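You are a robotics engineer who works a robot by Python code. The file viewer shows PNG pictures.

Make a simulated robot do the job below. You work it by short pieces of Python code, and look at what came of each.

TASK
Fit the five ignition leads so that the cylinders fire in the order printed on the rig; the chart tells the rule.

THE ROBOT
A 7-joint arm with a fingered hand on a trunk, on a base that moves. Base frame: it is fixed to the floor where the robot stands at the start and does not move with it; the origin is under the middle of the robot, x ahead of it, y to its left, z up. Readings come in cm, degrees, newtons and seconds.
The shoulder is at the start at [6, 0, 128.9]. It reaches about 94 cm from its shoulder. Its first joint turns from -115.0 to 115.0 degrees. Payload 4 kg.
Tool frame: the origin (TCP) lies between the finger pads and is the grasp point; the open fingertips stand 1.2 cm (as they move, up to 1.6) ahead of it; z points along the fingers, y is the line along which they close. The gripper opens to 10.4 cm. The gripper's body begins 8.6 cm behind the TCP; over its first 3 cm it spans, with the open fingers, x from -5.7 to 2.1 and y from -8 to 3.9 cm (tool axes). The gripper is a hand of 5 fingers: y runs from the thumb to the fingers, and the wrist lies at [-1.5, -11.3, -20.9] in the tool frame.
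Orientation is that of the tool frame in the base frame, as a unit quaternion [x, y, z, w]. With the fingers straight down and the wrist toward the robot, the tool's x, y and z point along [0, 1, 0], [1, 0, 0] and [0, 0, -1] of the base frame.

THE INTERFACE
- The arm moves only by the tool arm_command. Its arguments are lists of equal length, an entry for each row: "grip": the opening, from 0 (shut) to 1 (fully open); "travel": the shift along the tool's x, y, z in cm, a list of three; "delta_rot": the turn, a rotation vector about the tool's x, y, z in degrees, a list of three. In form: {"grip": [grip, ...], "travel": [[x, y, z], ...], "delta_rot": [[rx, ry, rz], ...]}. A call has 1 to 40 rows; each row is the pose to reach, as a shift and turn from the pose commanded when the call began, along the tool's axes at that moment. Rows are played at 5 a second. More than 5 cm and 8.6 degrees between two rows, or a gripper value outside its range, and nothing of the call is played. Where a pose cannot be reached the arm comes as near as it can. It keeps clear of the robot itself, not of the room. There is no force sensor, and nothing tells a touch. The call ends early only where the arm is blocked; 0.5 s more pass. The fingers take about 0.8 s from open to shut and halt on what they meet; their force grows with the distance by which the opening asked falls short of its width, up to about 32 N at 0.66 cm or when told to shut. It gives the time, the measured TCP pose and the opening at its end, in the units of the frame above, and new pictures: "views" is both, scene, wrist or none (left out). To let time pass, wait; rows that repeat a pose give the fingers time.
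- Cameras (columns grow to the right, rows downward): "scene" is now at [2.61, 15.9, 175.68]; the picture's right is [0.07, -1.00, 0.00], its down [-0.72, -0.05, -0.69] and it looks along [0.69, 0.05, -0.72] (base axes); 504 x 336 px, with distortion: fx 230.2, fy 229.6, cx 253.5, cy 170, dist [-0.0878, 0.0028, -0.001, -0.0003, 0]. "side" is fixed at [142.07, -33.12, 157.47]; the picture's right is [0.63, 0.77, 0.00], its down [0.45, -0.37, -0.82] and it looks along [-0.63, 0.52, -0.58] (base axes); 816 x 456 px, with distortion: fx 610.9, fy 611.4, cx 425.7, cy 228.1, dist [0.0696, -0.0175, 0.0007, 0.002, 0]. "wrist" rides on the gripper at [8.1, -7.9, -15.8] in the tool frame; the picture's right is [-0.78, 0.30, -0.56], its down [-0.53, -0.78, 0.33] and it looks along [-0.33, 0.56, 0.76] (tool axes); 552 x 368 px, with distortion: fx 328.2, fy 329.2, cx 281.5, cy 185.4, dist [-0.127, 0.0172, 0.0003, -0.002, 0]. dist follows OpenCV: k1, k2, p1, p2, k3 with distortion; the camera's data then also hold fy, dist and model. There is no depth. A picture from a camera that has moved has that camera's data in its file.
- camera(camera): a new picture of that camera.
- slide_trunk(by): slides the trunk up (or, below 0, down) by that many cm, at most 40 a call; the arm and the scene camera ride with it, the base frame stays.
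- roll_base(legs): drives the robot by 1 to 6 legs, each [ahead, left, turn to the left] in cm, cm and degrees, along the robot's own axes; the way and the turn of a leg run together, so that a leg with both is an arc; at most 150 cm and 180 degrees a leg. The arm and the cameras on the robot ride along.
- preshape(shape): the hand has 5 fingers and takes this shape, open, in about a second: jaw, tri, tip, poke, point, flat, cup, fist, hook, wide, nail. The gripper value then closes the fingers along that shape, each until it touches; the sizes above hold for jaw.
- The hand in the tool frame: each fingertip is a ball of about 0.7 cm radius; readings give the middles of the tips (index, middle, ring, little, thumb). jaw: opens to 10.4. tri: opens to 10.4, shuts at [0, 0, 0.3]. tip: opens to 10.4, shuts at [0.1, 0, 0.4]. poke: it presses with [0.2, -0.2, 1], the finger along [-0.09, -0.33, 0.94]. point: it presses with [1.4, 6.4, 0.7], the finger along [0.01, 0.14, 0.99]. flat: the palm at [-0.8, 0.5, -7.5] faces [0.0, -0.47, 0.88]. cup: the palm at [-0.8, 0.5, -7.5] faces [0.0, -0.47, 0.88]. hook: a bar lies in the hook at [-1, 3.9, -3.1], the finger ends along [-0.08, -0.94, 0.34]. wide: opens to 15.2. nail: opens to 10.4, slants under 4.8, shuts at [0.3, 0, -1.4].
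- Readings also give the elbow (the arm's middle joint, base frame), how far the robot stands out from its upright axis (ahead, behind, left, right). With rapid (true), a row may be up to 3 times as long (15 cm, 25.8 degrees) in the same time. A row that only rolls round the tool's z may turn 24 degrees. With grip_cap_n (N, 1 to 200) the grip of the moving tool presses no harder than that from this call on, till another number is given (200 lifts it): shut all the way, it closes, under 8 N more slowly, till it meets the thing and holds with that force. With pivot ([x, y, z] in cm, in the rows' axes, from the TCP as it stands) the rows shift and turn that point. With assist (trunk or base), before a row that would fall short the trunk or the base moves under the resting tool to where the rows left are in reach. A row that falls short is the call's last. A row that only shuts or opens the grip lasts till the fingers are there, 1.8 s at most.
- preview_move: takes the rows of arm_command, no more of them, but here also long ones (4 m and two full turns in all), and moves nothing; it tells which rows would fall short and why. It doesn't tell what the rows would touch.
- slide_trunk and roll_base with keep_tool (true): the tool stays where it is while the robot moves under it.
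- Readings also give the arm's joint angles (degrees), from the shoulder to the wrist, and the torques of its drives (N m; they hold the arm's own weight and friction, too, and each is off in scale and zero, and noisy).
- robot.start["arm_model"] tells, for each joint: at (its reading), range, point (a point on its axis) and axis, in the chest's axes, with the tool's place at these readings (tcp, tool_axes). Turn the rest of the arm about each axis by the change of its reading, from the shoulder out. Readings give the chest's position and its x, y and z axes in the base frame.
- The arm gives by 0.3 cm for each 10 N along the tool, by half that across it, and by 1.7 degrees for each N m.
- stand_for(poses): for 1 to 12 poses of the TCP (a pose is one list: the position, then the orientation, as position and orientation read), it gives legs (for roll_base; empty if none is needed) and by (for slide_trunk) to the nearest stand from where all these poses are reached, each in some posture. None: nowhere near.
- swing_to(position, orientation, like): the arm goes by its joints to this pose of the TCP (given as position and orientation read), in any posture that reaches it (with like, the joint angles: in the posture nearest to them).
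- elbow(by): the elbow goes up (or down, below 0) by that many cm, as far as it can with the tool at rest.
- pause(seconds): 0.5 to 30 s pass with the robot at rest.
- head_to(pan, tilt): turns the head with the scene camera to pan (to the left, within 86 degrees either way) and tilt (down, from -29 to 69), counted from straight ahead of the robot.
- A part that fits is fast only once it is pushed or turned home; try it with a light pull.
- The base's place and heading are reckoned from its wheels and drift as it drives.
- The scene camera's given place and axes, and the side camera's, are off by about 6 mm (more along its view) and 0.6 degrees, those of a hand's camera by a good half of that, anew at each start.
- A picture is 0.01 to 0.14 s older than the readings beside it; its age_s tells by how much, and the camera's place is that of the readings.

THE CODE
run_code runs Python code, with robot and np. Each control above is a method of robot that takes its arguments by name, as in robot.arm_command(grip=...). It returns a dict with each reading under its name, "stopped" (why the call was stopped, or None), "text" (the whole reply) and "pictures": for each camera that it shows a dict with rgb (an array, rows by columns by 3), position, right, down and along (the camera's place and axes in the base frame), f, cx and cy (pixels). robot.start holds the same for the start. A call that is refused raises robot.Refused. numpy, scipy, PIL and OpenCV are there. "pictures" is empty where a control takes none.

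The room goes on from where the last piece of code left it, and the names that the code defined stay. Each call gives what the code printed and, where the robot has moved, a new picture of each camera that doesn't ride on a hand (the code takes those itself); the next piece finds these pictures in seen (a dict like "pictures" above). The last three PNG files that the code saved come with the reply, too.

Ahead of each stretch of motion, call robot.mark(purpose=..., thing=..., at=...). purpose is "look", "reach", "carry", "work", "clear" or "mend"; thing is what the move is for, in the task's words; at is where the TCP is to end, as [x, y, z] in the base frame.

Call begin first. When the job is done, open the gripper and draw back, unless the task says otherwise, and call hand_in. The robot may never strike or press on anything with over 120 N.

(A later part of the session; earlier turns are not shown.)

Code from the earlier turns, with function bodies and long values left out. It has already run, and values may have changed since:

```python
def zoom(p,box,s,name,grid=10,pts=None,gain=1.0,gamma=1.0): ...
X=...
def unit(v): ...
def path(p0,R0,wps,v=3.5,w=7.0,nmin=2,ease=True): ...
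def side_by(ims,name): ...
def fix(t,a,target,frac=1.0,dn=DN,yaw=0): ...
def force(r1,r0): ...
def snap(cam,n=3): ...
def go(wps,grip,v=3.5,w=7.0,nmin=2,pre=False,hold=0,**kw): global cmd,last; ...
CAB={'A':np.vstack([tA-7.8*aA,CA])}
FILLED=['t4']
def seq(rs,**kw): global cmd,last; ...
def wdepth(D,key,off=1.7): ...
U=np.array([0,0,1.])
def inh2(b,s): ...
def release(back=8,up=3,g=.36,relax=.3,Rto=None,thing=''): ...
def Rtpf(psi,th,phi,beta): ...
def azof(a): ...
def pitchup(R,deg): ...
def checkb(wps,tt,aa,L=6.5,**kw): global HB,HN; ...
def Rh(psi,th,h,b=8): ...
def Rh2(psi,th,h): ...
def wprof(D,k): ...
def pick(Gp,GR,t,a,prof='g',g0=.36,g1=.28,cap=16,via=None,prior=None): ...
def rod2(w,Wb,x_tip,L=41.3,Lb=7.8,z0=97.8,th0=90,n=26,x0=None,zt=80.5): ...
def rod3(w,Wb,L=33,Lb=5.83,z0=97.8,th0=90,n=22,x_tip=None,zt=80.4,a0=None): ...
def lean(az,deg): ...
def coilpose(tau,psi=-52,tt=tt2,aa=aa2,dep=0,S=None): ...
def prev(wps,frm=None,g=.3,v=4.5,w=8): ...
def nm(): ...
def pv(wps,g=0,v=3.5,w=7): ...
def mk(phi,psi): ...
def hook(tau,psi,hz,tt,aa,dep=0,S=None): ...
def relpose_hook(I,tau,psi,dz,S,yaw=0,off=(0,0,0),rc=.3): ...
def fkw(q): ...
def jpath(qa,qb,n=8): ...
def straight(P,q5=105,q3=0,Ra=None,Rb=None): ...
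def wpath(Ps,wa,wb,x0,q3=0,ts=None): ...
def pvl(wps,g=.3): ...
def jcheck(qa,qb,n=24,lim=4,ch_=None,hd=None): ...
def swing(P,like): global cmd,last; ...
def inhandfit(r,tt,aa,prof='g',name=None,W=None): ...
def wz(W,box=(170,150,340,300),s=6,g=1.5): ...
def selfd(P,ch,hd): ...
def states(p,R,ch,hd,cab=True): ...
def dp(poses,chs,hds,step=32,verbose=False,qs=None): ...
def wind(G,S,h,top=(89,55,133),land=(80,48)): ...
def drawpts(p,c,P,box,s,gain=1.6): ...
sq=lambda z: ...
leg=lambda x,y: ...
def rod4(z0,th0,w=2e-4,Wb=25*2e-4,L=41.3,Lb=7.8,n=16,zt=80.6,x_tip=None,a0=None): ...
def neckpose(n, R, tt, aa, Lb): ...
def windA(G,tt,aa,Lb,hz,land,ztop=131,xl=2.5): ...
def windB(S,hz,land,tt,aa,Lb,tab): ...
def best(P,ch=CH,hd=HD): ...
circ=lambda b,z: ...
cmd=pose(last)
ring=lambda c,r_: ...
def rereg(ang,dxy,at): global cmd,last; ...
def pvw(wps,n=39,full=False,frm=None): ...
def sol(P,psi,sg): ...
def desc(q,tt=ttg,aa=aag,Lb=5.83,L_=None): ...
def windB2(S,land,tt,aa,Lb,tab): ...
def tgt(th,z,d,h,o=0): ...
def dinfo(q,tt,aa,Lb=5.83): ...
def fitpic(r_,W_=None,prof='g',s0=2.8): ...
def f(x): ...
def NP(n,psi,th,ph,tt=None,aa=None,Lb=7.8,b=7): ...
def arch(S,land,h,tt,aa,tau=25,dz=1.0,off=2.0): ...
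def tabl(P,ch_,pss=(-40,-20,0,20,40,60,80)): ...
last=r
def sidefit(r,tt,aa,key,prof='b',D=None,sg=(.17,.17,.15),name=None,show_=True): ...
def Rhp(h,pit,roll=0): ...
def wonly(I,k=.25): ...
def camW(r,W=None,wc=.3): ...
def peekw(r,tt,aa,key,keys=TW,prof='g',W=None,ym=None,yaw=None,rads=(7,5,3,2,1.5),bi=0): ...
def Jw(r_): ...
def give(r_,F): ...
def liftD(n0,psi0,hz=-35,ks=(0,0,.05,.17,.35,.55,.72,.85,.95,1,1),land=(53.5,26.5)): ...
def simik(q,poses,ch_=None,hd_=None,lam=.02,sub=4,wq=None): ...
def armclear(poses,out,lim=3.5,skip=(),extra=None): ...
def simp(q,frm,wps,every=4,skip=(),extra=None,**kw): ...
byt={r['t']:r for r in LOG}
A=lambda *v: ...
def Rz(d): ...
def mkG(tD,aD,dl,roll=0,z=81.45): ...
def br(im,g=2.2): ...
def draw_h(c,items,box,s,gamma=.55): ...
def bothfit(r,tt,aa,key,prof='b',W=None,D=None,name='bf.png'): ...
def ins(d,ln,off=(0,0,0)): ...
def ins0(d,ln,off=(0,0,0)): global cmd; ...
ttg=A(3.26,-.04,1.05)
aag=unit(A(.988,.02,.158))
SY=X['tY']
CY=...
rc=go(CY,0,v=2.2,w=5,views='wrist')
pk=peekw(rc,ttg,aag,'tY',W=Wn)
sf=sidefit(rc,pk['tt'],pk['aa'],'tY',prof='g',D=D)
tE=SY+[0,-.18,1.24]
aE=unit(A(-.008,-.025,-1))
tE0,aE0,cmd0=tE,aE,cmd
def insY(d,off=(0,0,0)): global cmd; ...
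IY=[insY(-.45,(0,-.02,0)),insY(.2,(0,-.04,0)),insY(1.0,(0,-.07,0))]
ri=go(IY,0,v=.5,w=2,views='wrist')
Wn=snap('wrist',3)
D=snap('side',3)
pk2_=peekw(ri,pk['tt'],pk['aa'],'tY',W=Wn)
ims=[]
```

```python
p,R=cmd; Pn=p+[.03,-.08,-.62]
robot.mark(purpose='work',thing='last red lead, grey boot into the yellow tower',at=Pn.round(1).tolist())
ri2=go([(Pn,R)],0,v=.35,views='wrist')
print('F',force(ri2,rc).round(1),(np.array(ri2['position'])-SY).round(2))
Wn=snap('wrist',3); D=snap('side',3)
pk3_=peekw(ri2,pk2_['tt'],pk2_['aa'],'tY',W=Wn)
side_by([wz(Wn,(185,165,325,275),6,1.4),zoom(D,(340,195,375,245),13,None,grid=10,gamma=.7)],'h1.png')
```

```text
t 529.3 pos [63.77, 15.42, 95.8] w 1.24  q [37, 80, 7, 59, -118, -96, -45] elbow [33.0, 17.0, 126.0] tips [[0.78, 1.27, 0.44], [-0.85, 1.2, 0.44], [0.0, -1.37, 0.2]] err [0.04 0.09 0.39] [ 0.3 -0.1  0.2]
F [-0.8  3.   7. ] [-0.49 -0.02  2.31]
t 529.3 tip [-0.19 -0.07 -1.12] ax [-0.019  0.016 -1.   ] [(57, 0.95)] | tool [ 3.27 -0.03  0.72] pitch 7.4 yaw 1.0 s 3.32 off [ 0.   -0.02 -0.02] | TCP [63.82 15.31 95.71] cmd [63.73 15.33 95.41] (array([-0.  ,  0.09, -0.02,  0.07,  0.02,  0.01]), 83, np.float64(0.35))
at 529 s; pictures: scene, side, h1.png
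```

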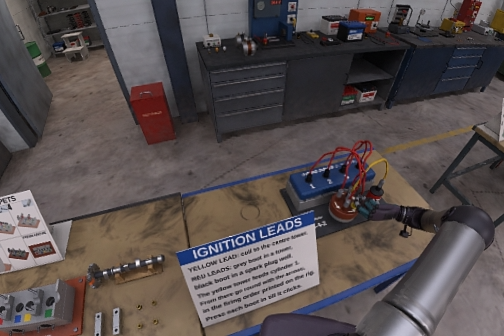

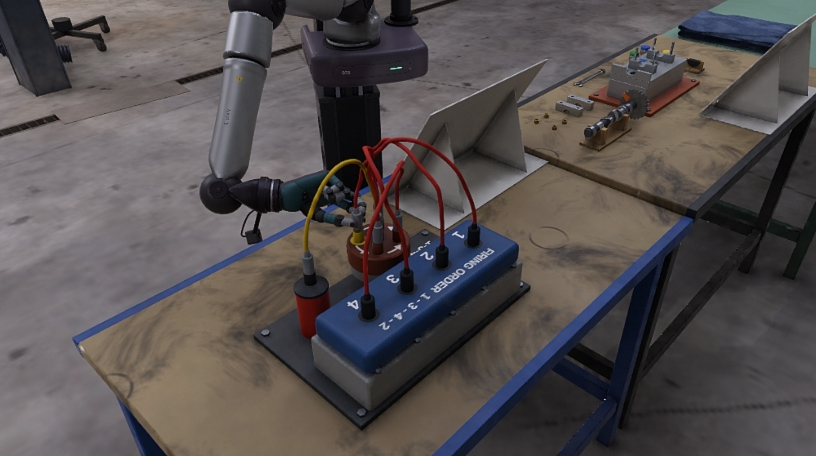

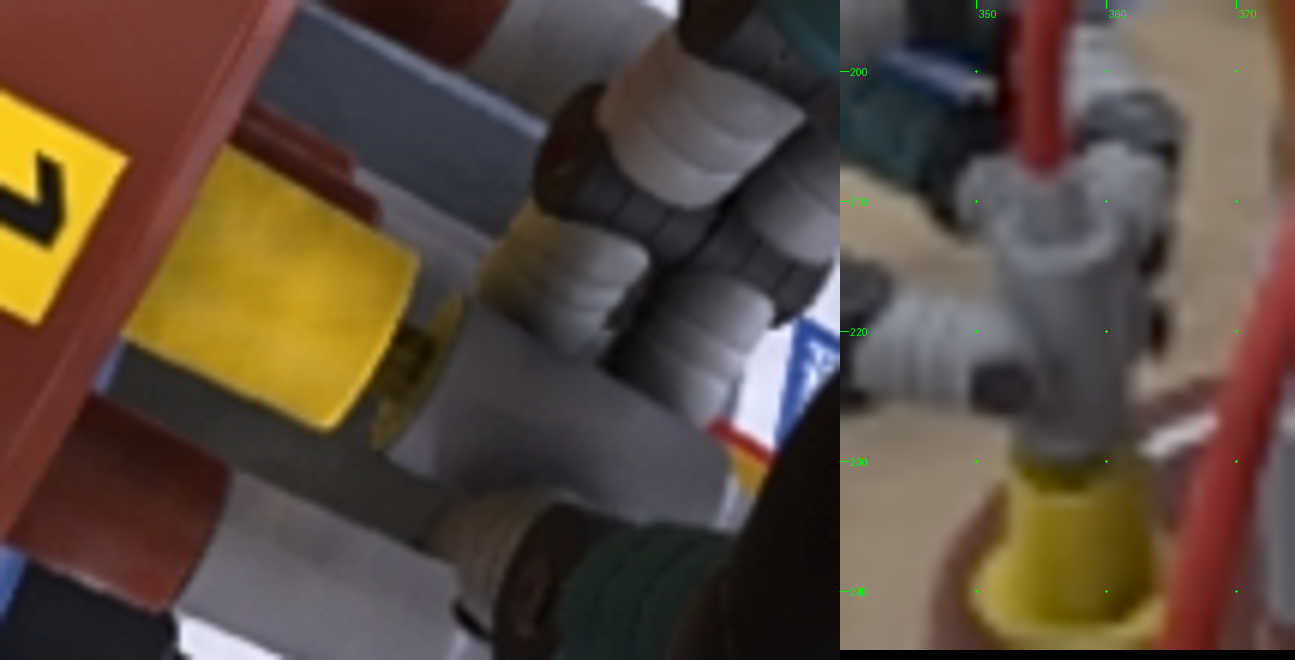

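```python
p,R=cmd; Pn=p+[.03,.0,-1.15]
robot.mark(purpose='work',thing='last red lead, grey boot: press home in the yellow tower',at=Pn.round(1).tolist())
ri3=go([(Pn,R)],0,v=.4,hold=1,views='wrist',grip_cap_n=20)
print('F',force(ri3,rc).round(1),(np.array(ri3['position'])-SY).round(2))
Wn=snap('wrist',3); D=snap('side',3)
pk4_=peekw(ri3,pk3_['tt'],pk3_['aa'],'tY',W=Wn)
side_by([wz(Wn,(185,165,325,275),6,1.4),zoom(D,(340,195,375,245),13,None,grid=10,gamma=.7)],'h1.png')
```

```text
t 530.6 pos [63.71, 15.52, 95.04] w 1.2  q [38, 81, 9, 58, -119, -96, -45] elbow [33.0, 17.0, 125.0] tips [[0.79, 1.16, 0.43], [-0.85, 1.2, 0.44], [-0.27, -1.28, 0.13]] err [-0.05  0.19  0.78] [ 0.4 -0.5  0.3]
F [-2.4  3.3 14.7] [-0.55  0.08  1.55]
t 530.6 tip [ 0.01 -0.03 -1.94] ax [ 0.065  0.015 -0.998] [(35, 0.86)] | tool [ 3.08 -0.08  0.88] pitch 11.7 yaw -0.6 s 3.29 off [ 0.01  0.   -0.07] | TCP [63.82 15.34 94.72] cmd [63.76 15.33 94.26] (array([-0.07,  0.05, -0.08,  0.09,  0.07, -0.  ]), 59, np.float64(0.29))
at 531 s; pictures: scene, side, h1.png
```

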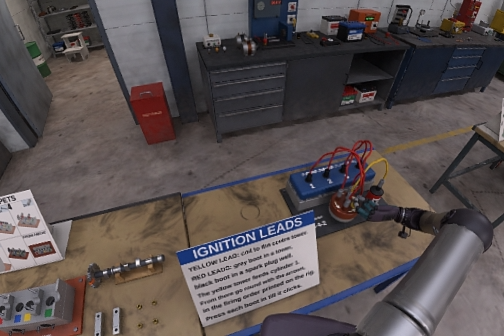

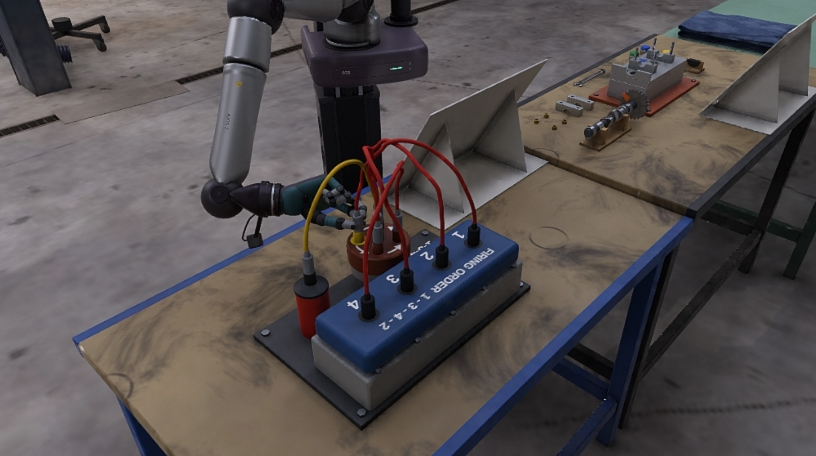

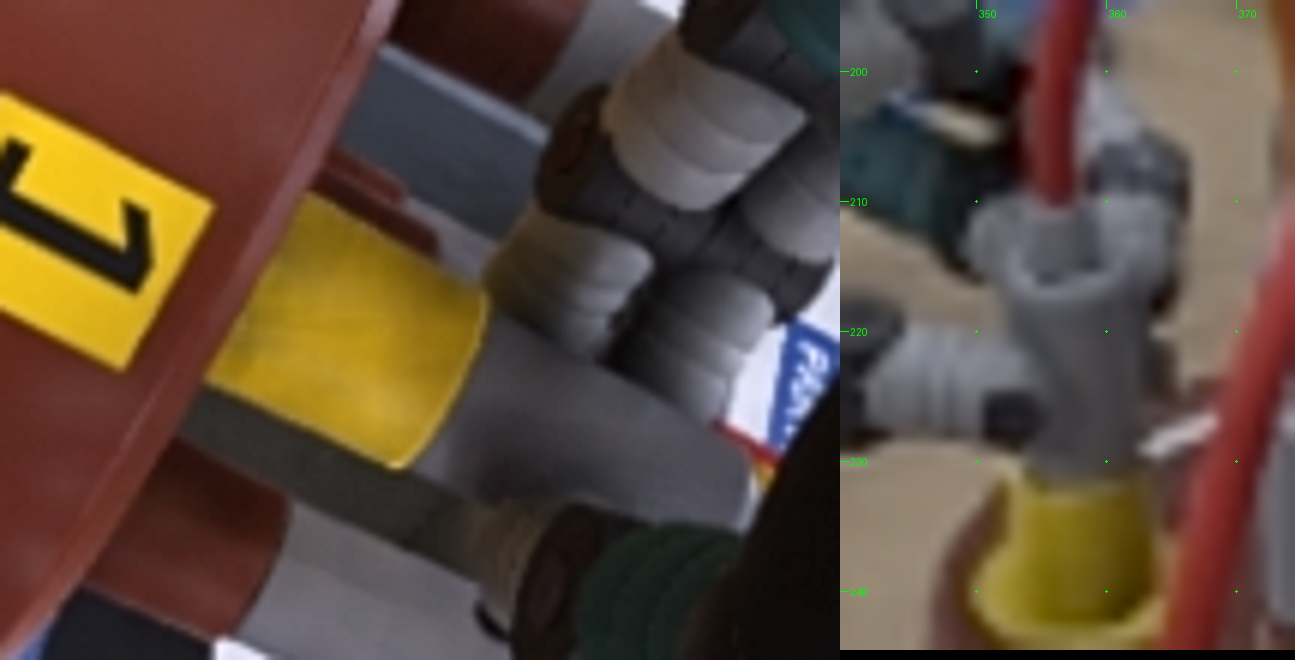

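```python
p,R=cmd; Pu=p+[-.02,.1,1.52]
robot.mark(purpose='work',thing='last red lead, grey boot: light pull check in the yellow tower',at=Pu.round(1).tolist())
ru2=go([(Pu,R)],0,v=.6,hold=1,views='wrist',grip_cap_n=12)
print('F',force(ru2,rc).round(1),(np.array(ru2['position'])-SY).round(2))
Wn=snap('wrist',3); D=snap('side',3)
side_by([wz(Wn,(185,165,325,275),6,1.4),zoom(D,(340,195,375,245),13,None,grid=10,gamma=.7)],'h1.png')
```

```text
t 531.9 pos [63.76, 15.45, 95.4] w 1.2  q [38, 79, 8, 60, -119, -95, -45] elbow [33.0, 17.0, 127.0] tips [[1.06, 1.43, 0.41], [-0.73, 1.32, 0.38], [0.12, -1.32, 0.32]] err [ 0.02  0.02 -0.38] [0.1 0.5 0.1]
F [-0.7  1.5 -8.4] [-0.5   0.01  1.91]
at 532 s; pictures: scene, side, h1.png
```

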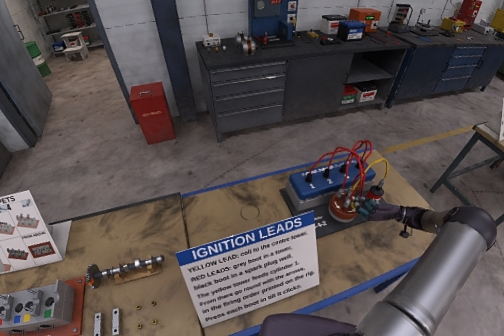

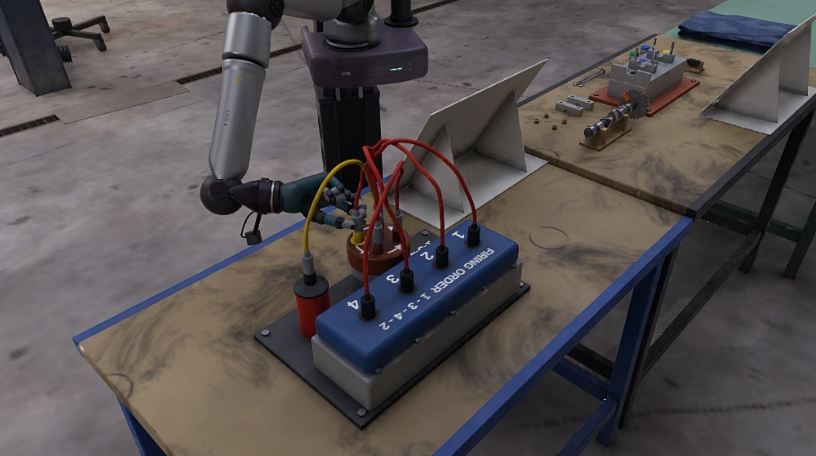

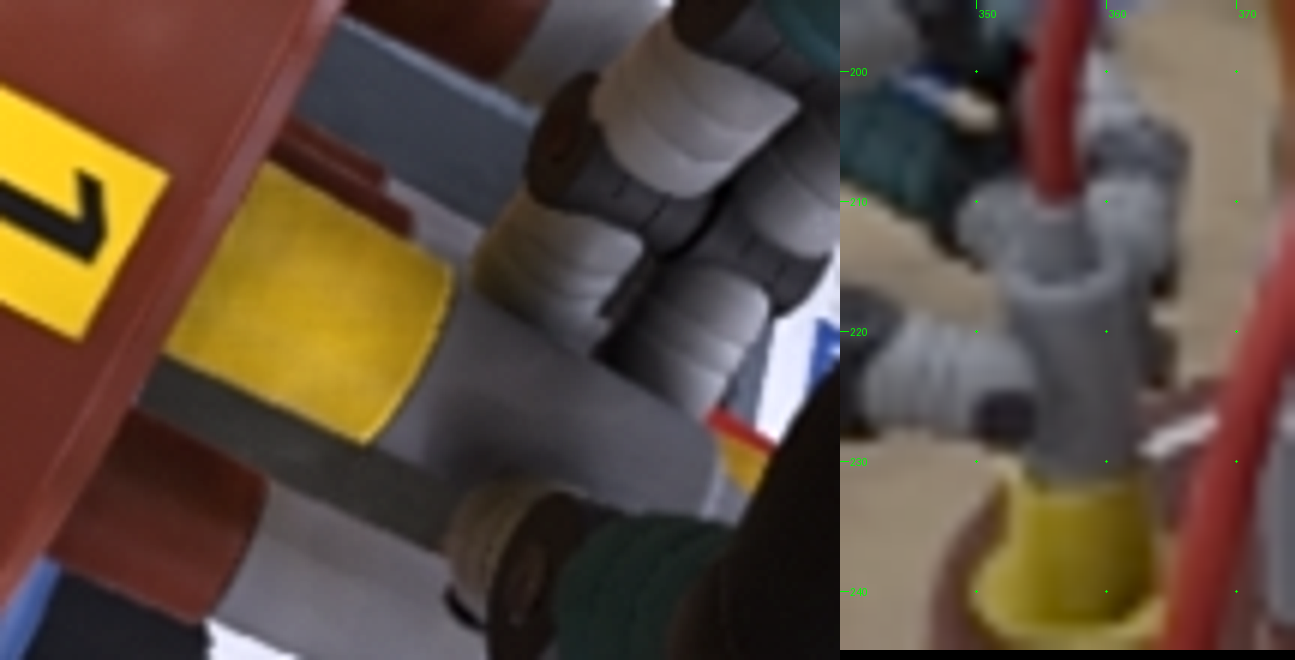

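```python
FILLED.append('tY'); CAB.pop('D')
p,R=cmd; h=unit(np.r_[R[:2,2],0]); p1=p-.45*U; pe=p1-17*h+5*U
wps=[(p1-2.5*h+.3*U,R),(p1-8*h+2*U,R),(pe,pitchup(R,8))]
simp(last['joint angles'],(p1,R),wps,every=3)
pp,RR=path(p1,R,wps,v=2.5,ease=False); dist=np.linalg.norm(pp-p1,axis=1); gs=np.interp(dist,[0,4.5,13],[.25,.25,1])
print(pp.round(1).tolist(),gs.round(2),wps[-1][1][:,2].round(2))
robot.mark(purpose='clear',thing='last red lead, grey boot',at=pe.round(1).tolist())
rz=seq([(p1,R,0),(p1,R,.25),(p1-.5*h+.05*U,R,.25)]+list(zip(pp,RR,gs))+[(pp[-1],RR[-1],1)],views='wrist')
Wn=snap('wrist',3); D=snap('side',4); Sx=snap('scene',4)
print([ (k,wdepth(D,k)[0]) for k in ('w1','w2','w3','w4')])
zoom(Wn,(100,60,420,368),3.2,'h1.png',grid=0,gain=1.3); zoom(D,(285,120,530,340),5,'h2.png',grid=0,gamma=.75); zoom(Sx,(280,125,405,240),9,'h3.png',grid=0,gamma=.75)
```

```text
2 [58. 14. 97.] [  43   77    6   64 -121  -99  -48] 0.0 0.0
    5 [50. 11. 99.] [  48   69    2   70 -126 -103  -48] 0.0 0.0
    7 [ 47.  10. 100.] [  50   67    0   71 -129 -105  -48] 0.0 0.0
8 rows {'cap': (2.7, 'itip', 0), 'tY': (0.1, 'ttip', 0), 't2': (2.1, 'mtip', 0), 'tC': (2.2, 'mtip', 0), 'cabY': (3.1, 'mtip', 0), 'cabC': (2.9, 'mdip2', 0)}
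[[61.6, 14.8, 95.6], [59.6, 14.1, 96.1], [57.6, 13.5, 96.8], [55.5, 12.9, 97.5], [53.5, 12.3, 98.2], [51.5, 11.6, 98.9], [49.5, 11.0, 99.6], [47.5, 10.4, 100.3]] [0.25 0.25 0.44 0.63 0.83 1.   1.   1.  ] [ 0.92  0.28 -0.28]
t 535.2 pos [47.66, 10.36, 100.29] w 9.82  q [50, 67, 0, 71, -129, -105, -48] elbow [25.0, 16.0, 134.0] tips [[0.93, 5.41, 0.34], [-0.84, 5.87, 0.39], [-0.02, -5.85, 0.24]] err [ 0.16 -0.04 -0.04] [0.4 0.1 0.2]
[('w1', np.float64(3.27)), ('w2', np.float64(3.3)), ('w3', np.float64(3.29)), ('w4', np.float64(3.29))]
at 535 s; pictures: scene, side, h1.png, h2.png, h3.png
```

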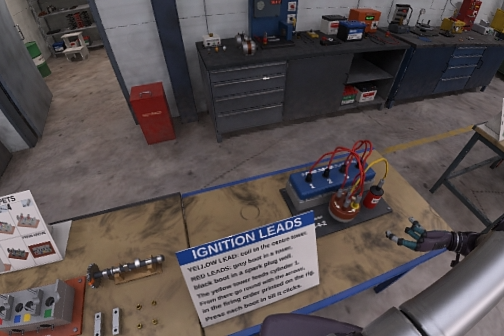

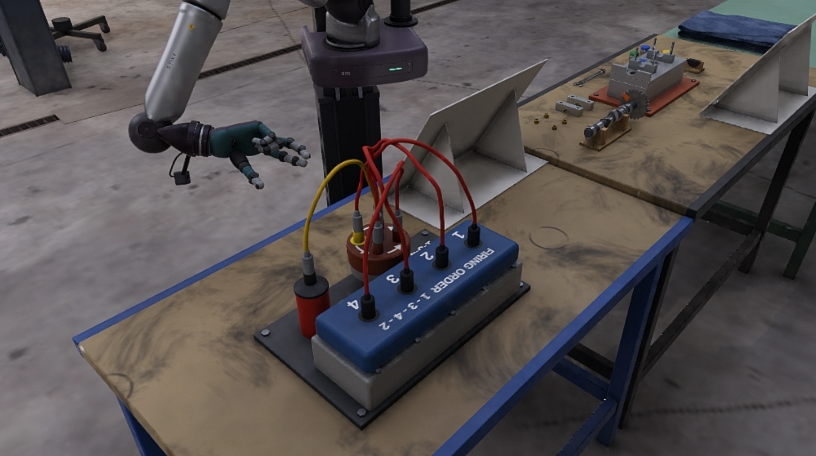

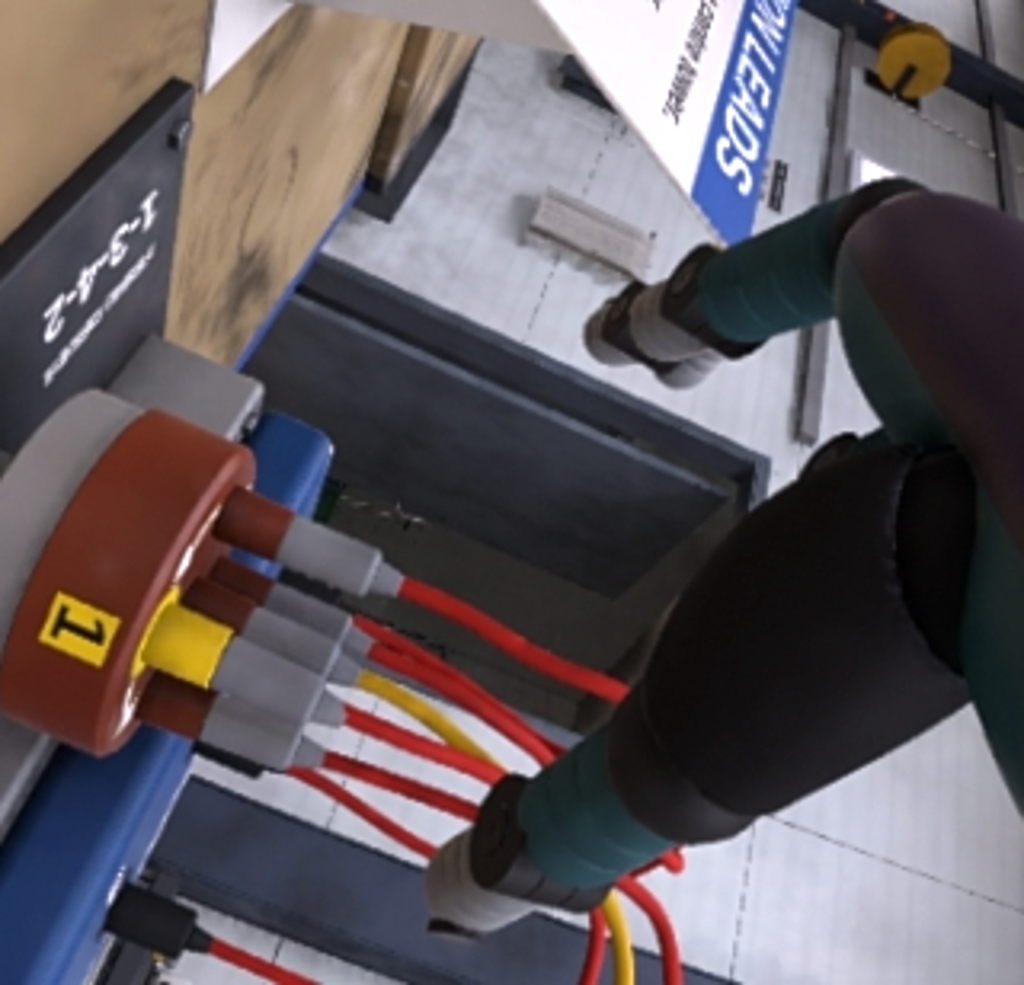

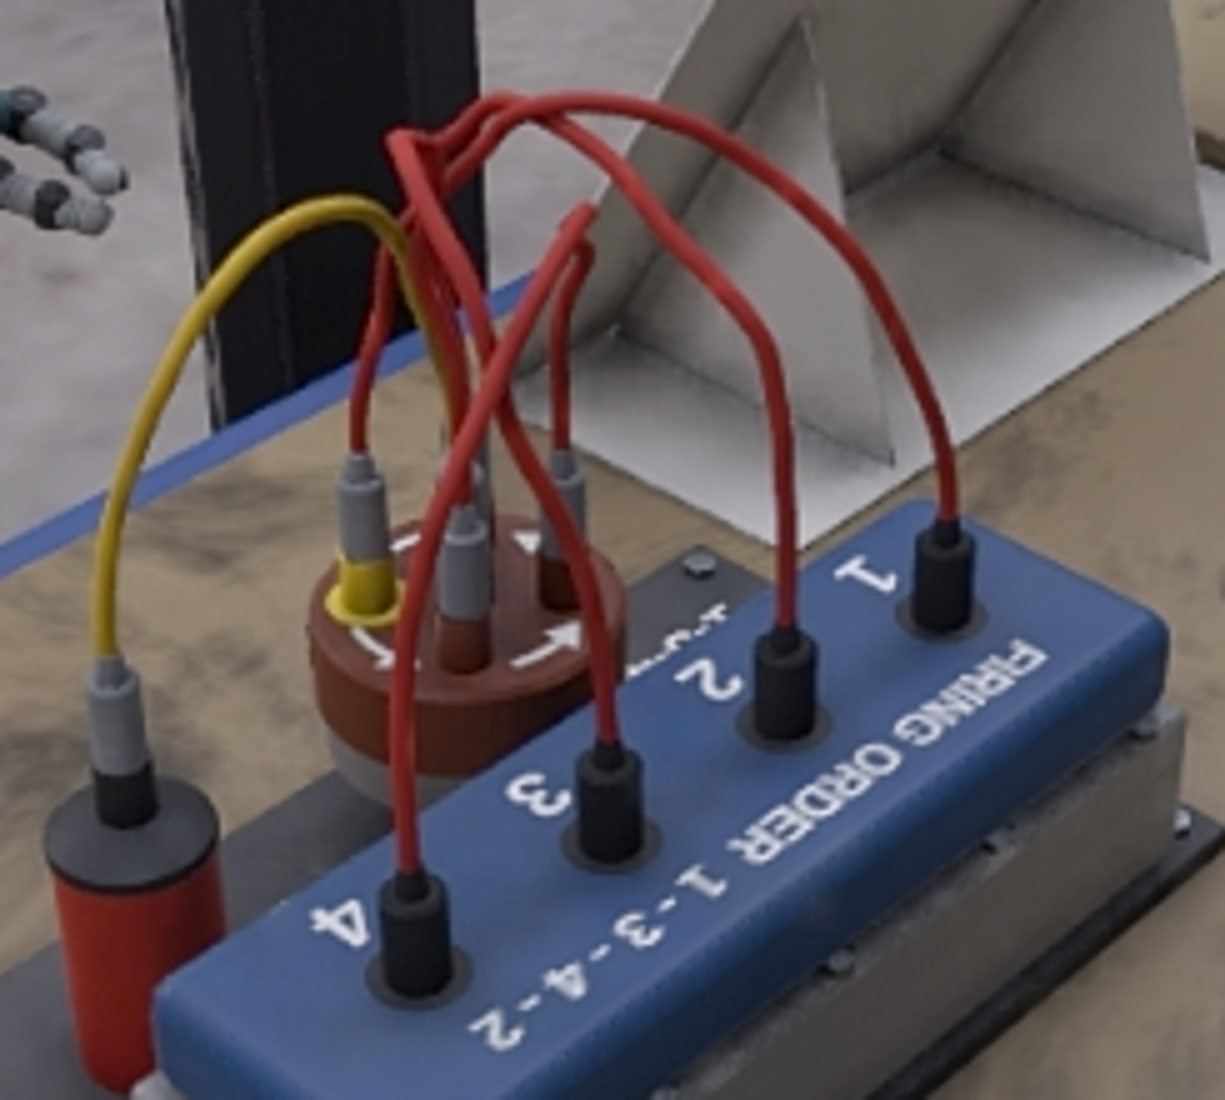

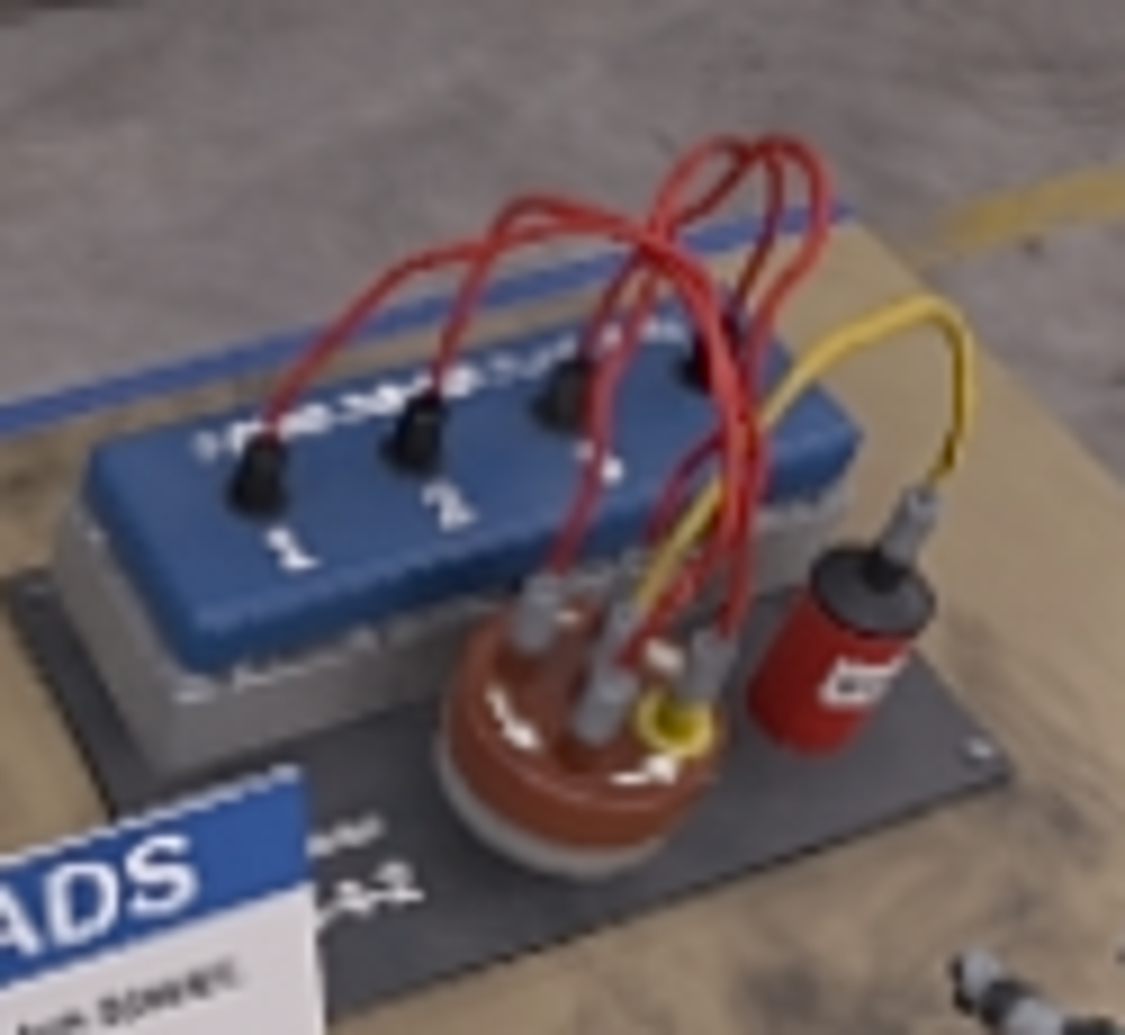

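Request:
hand_in()

```text
Handed in.
```

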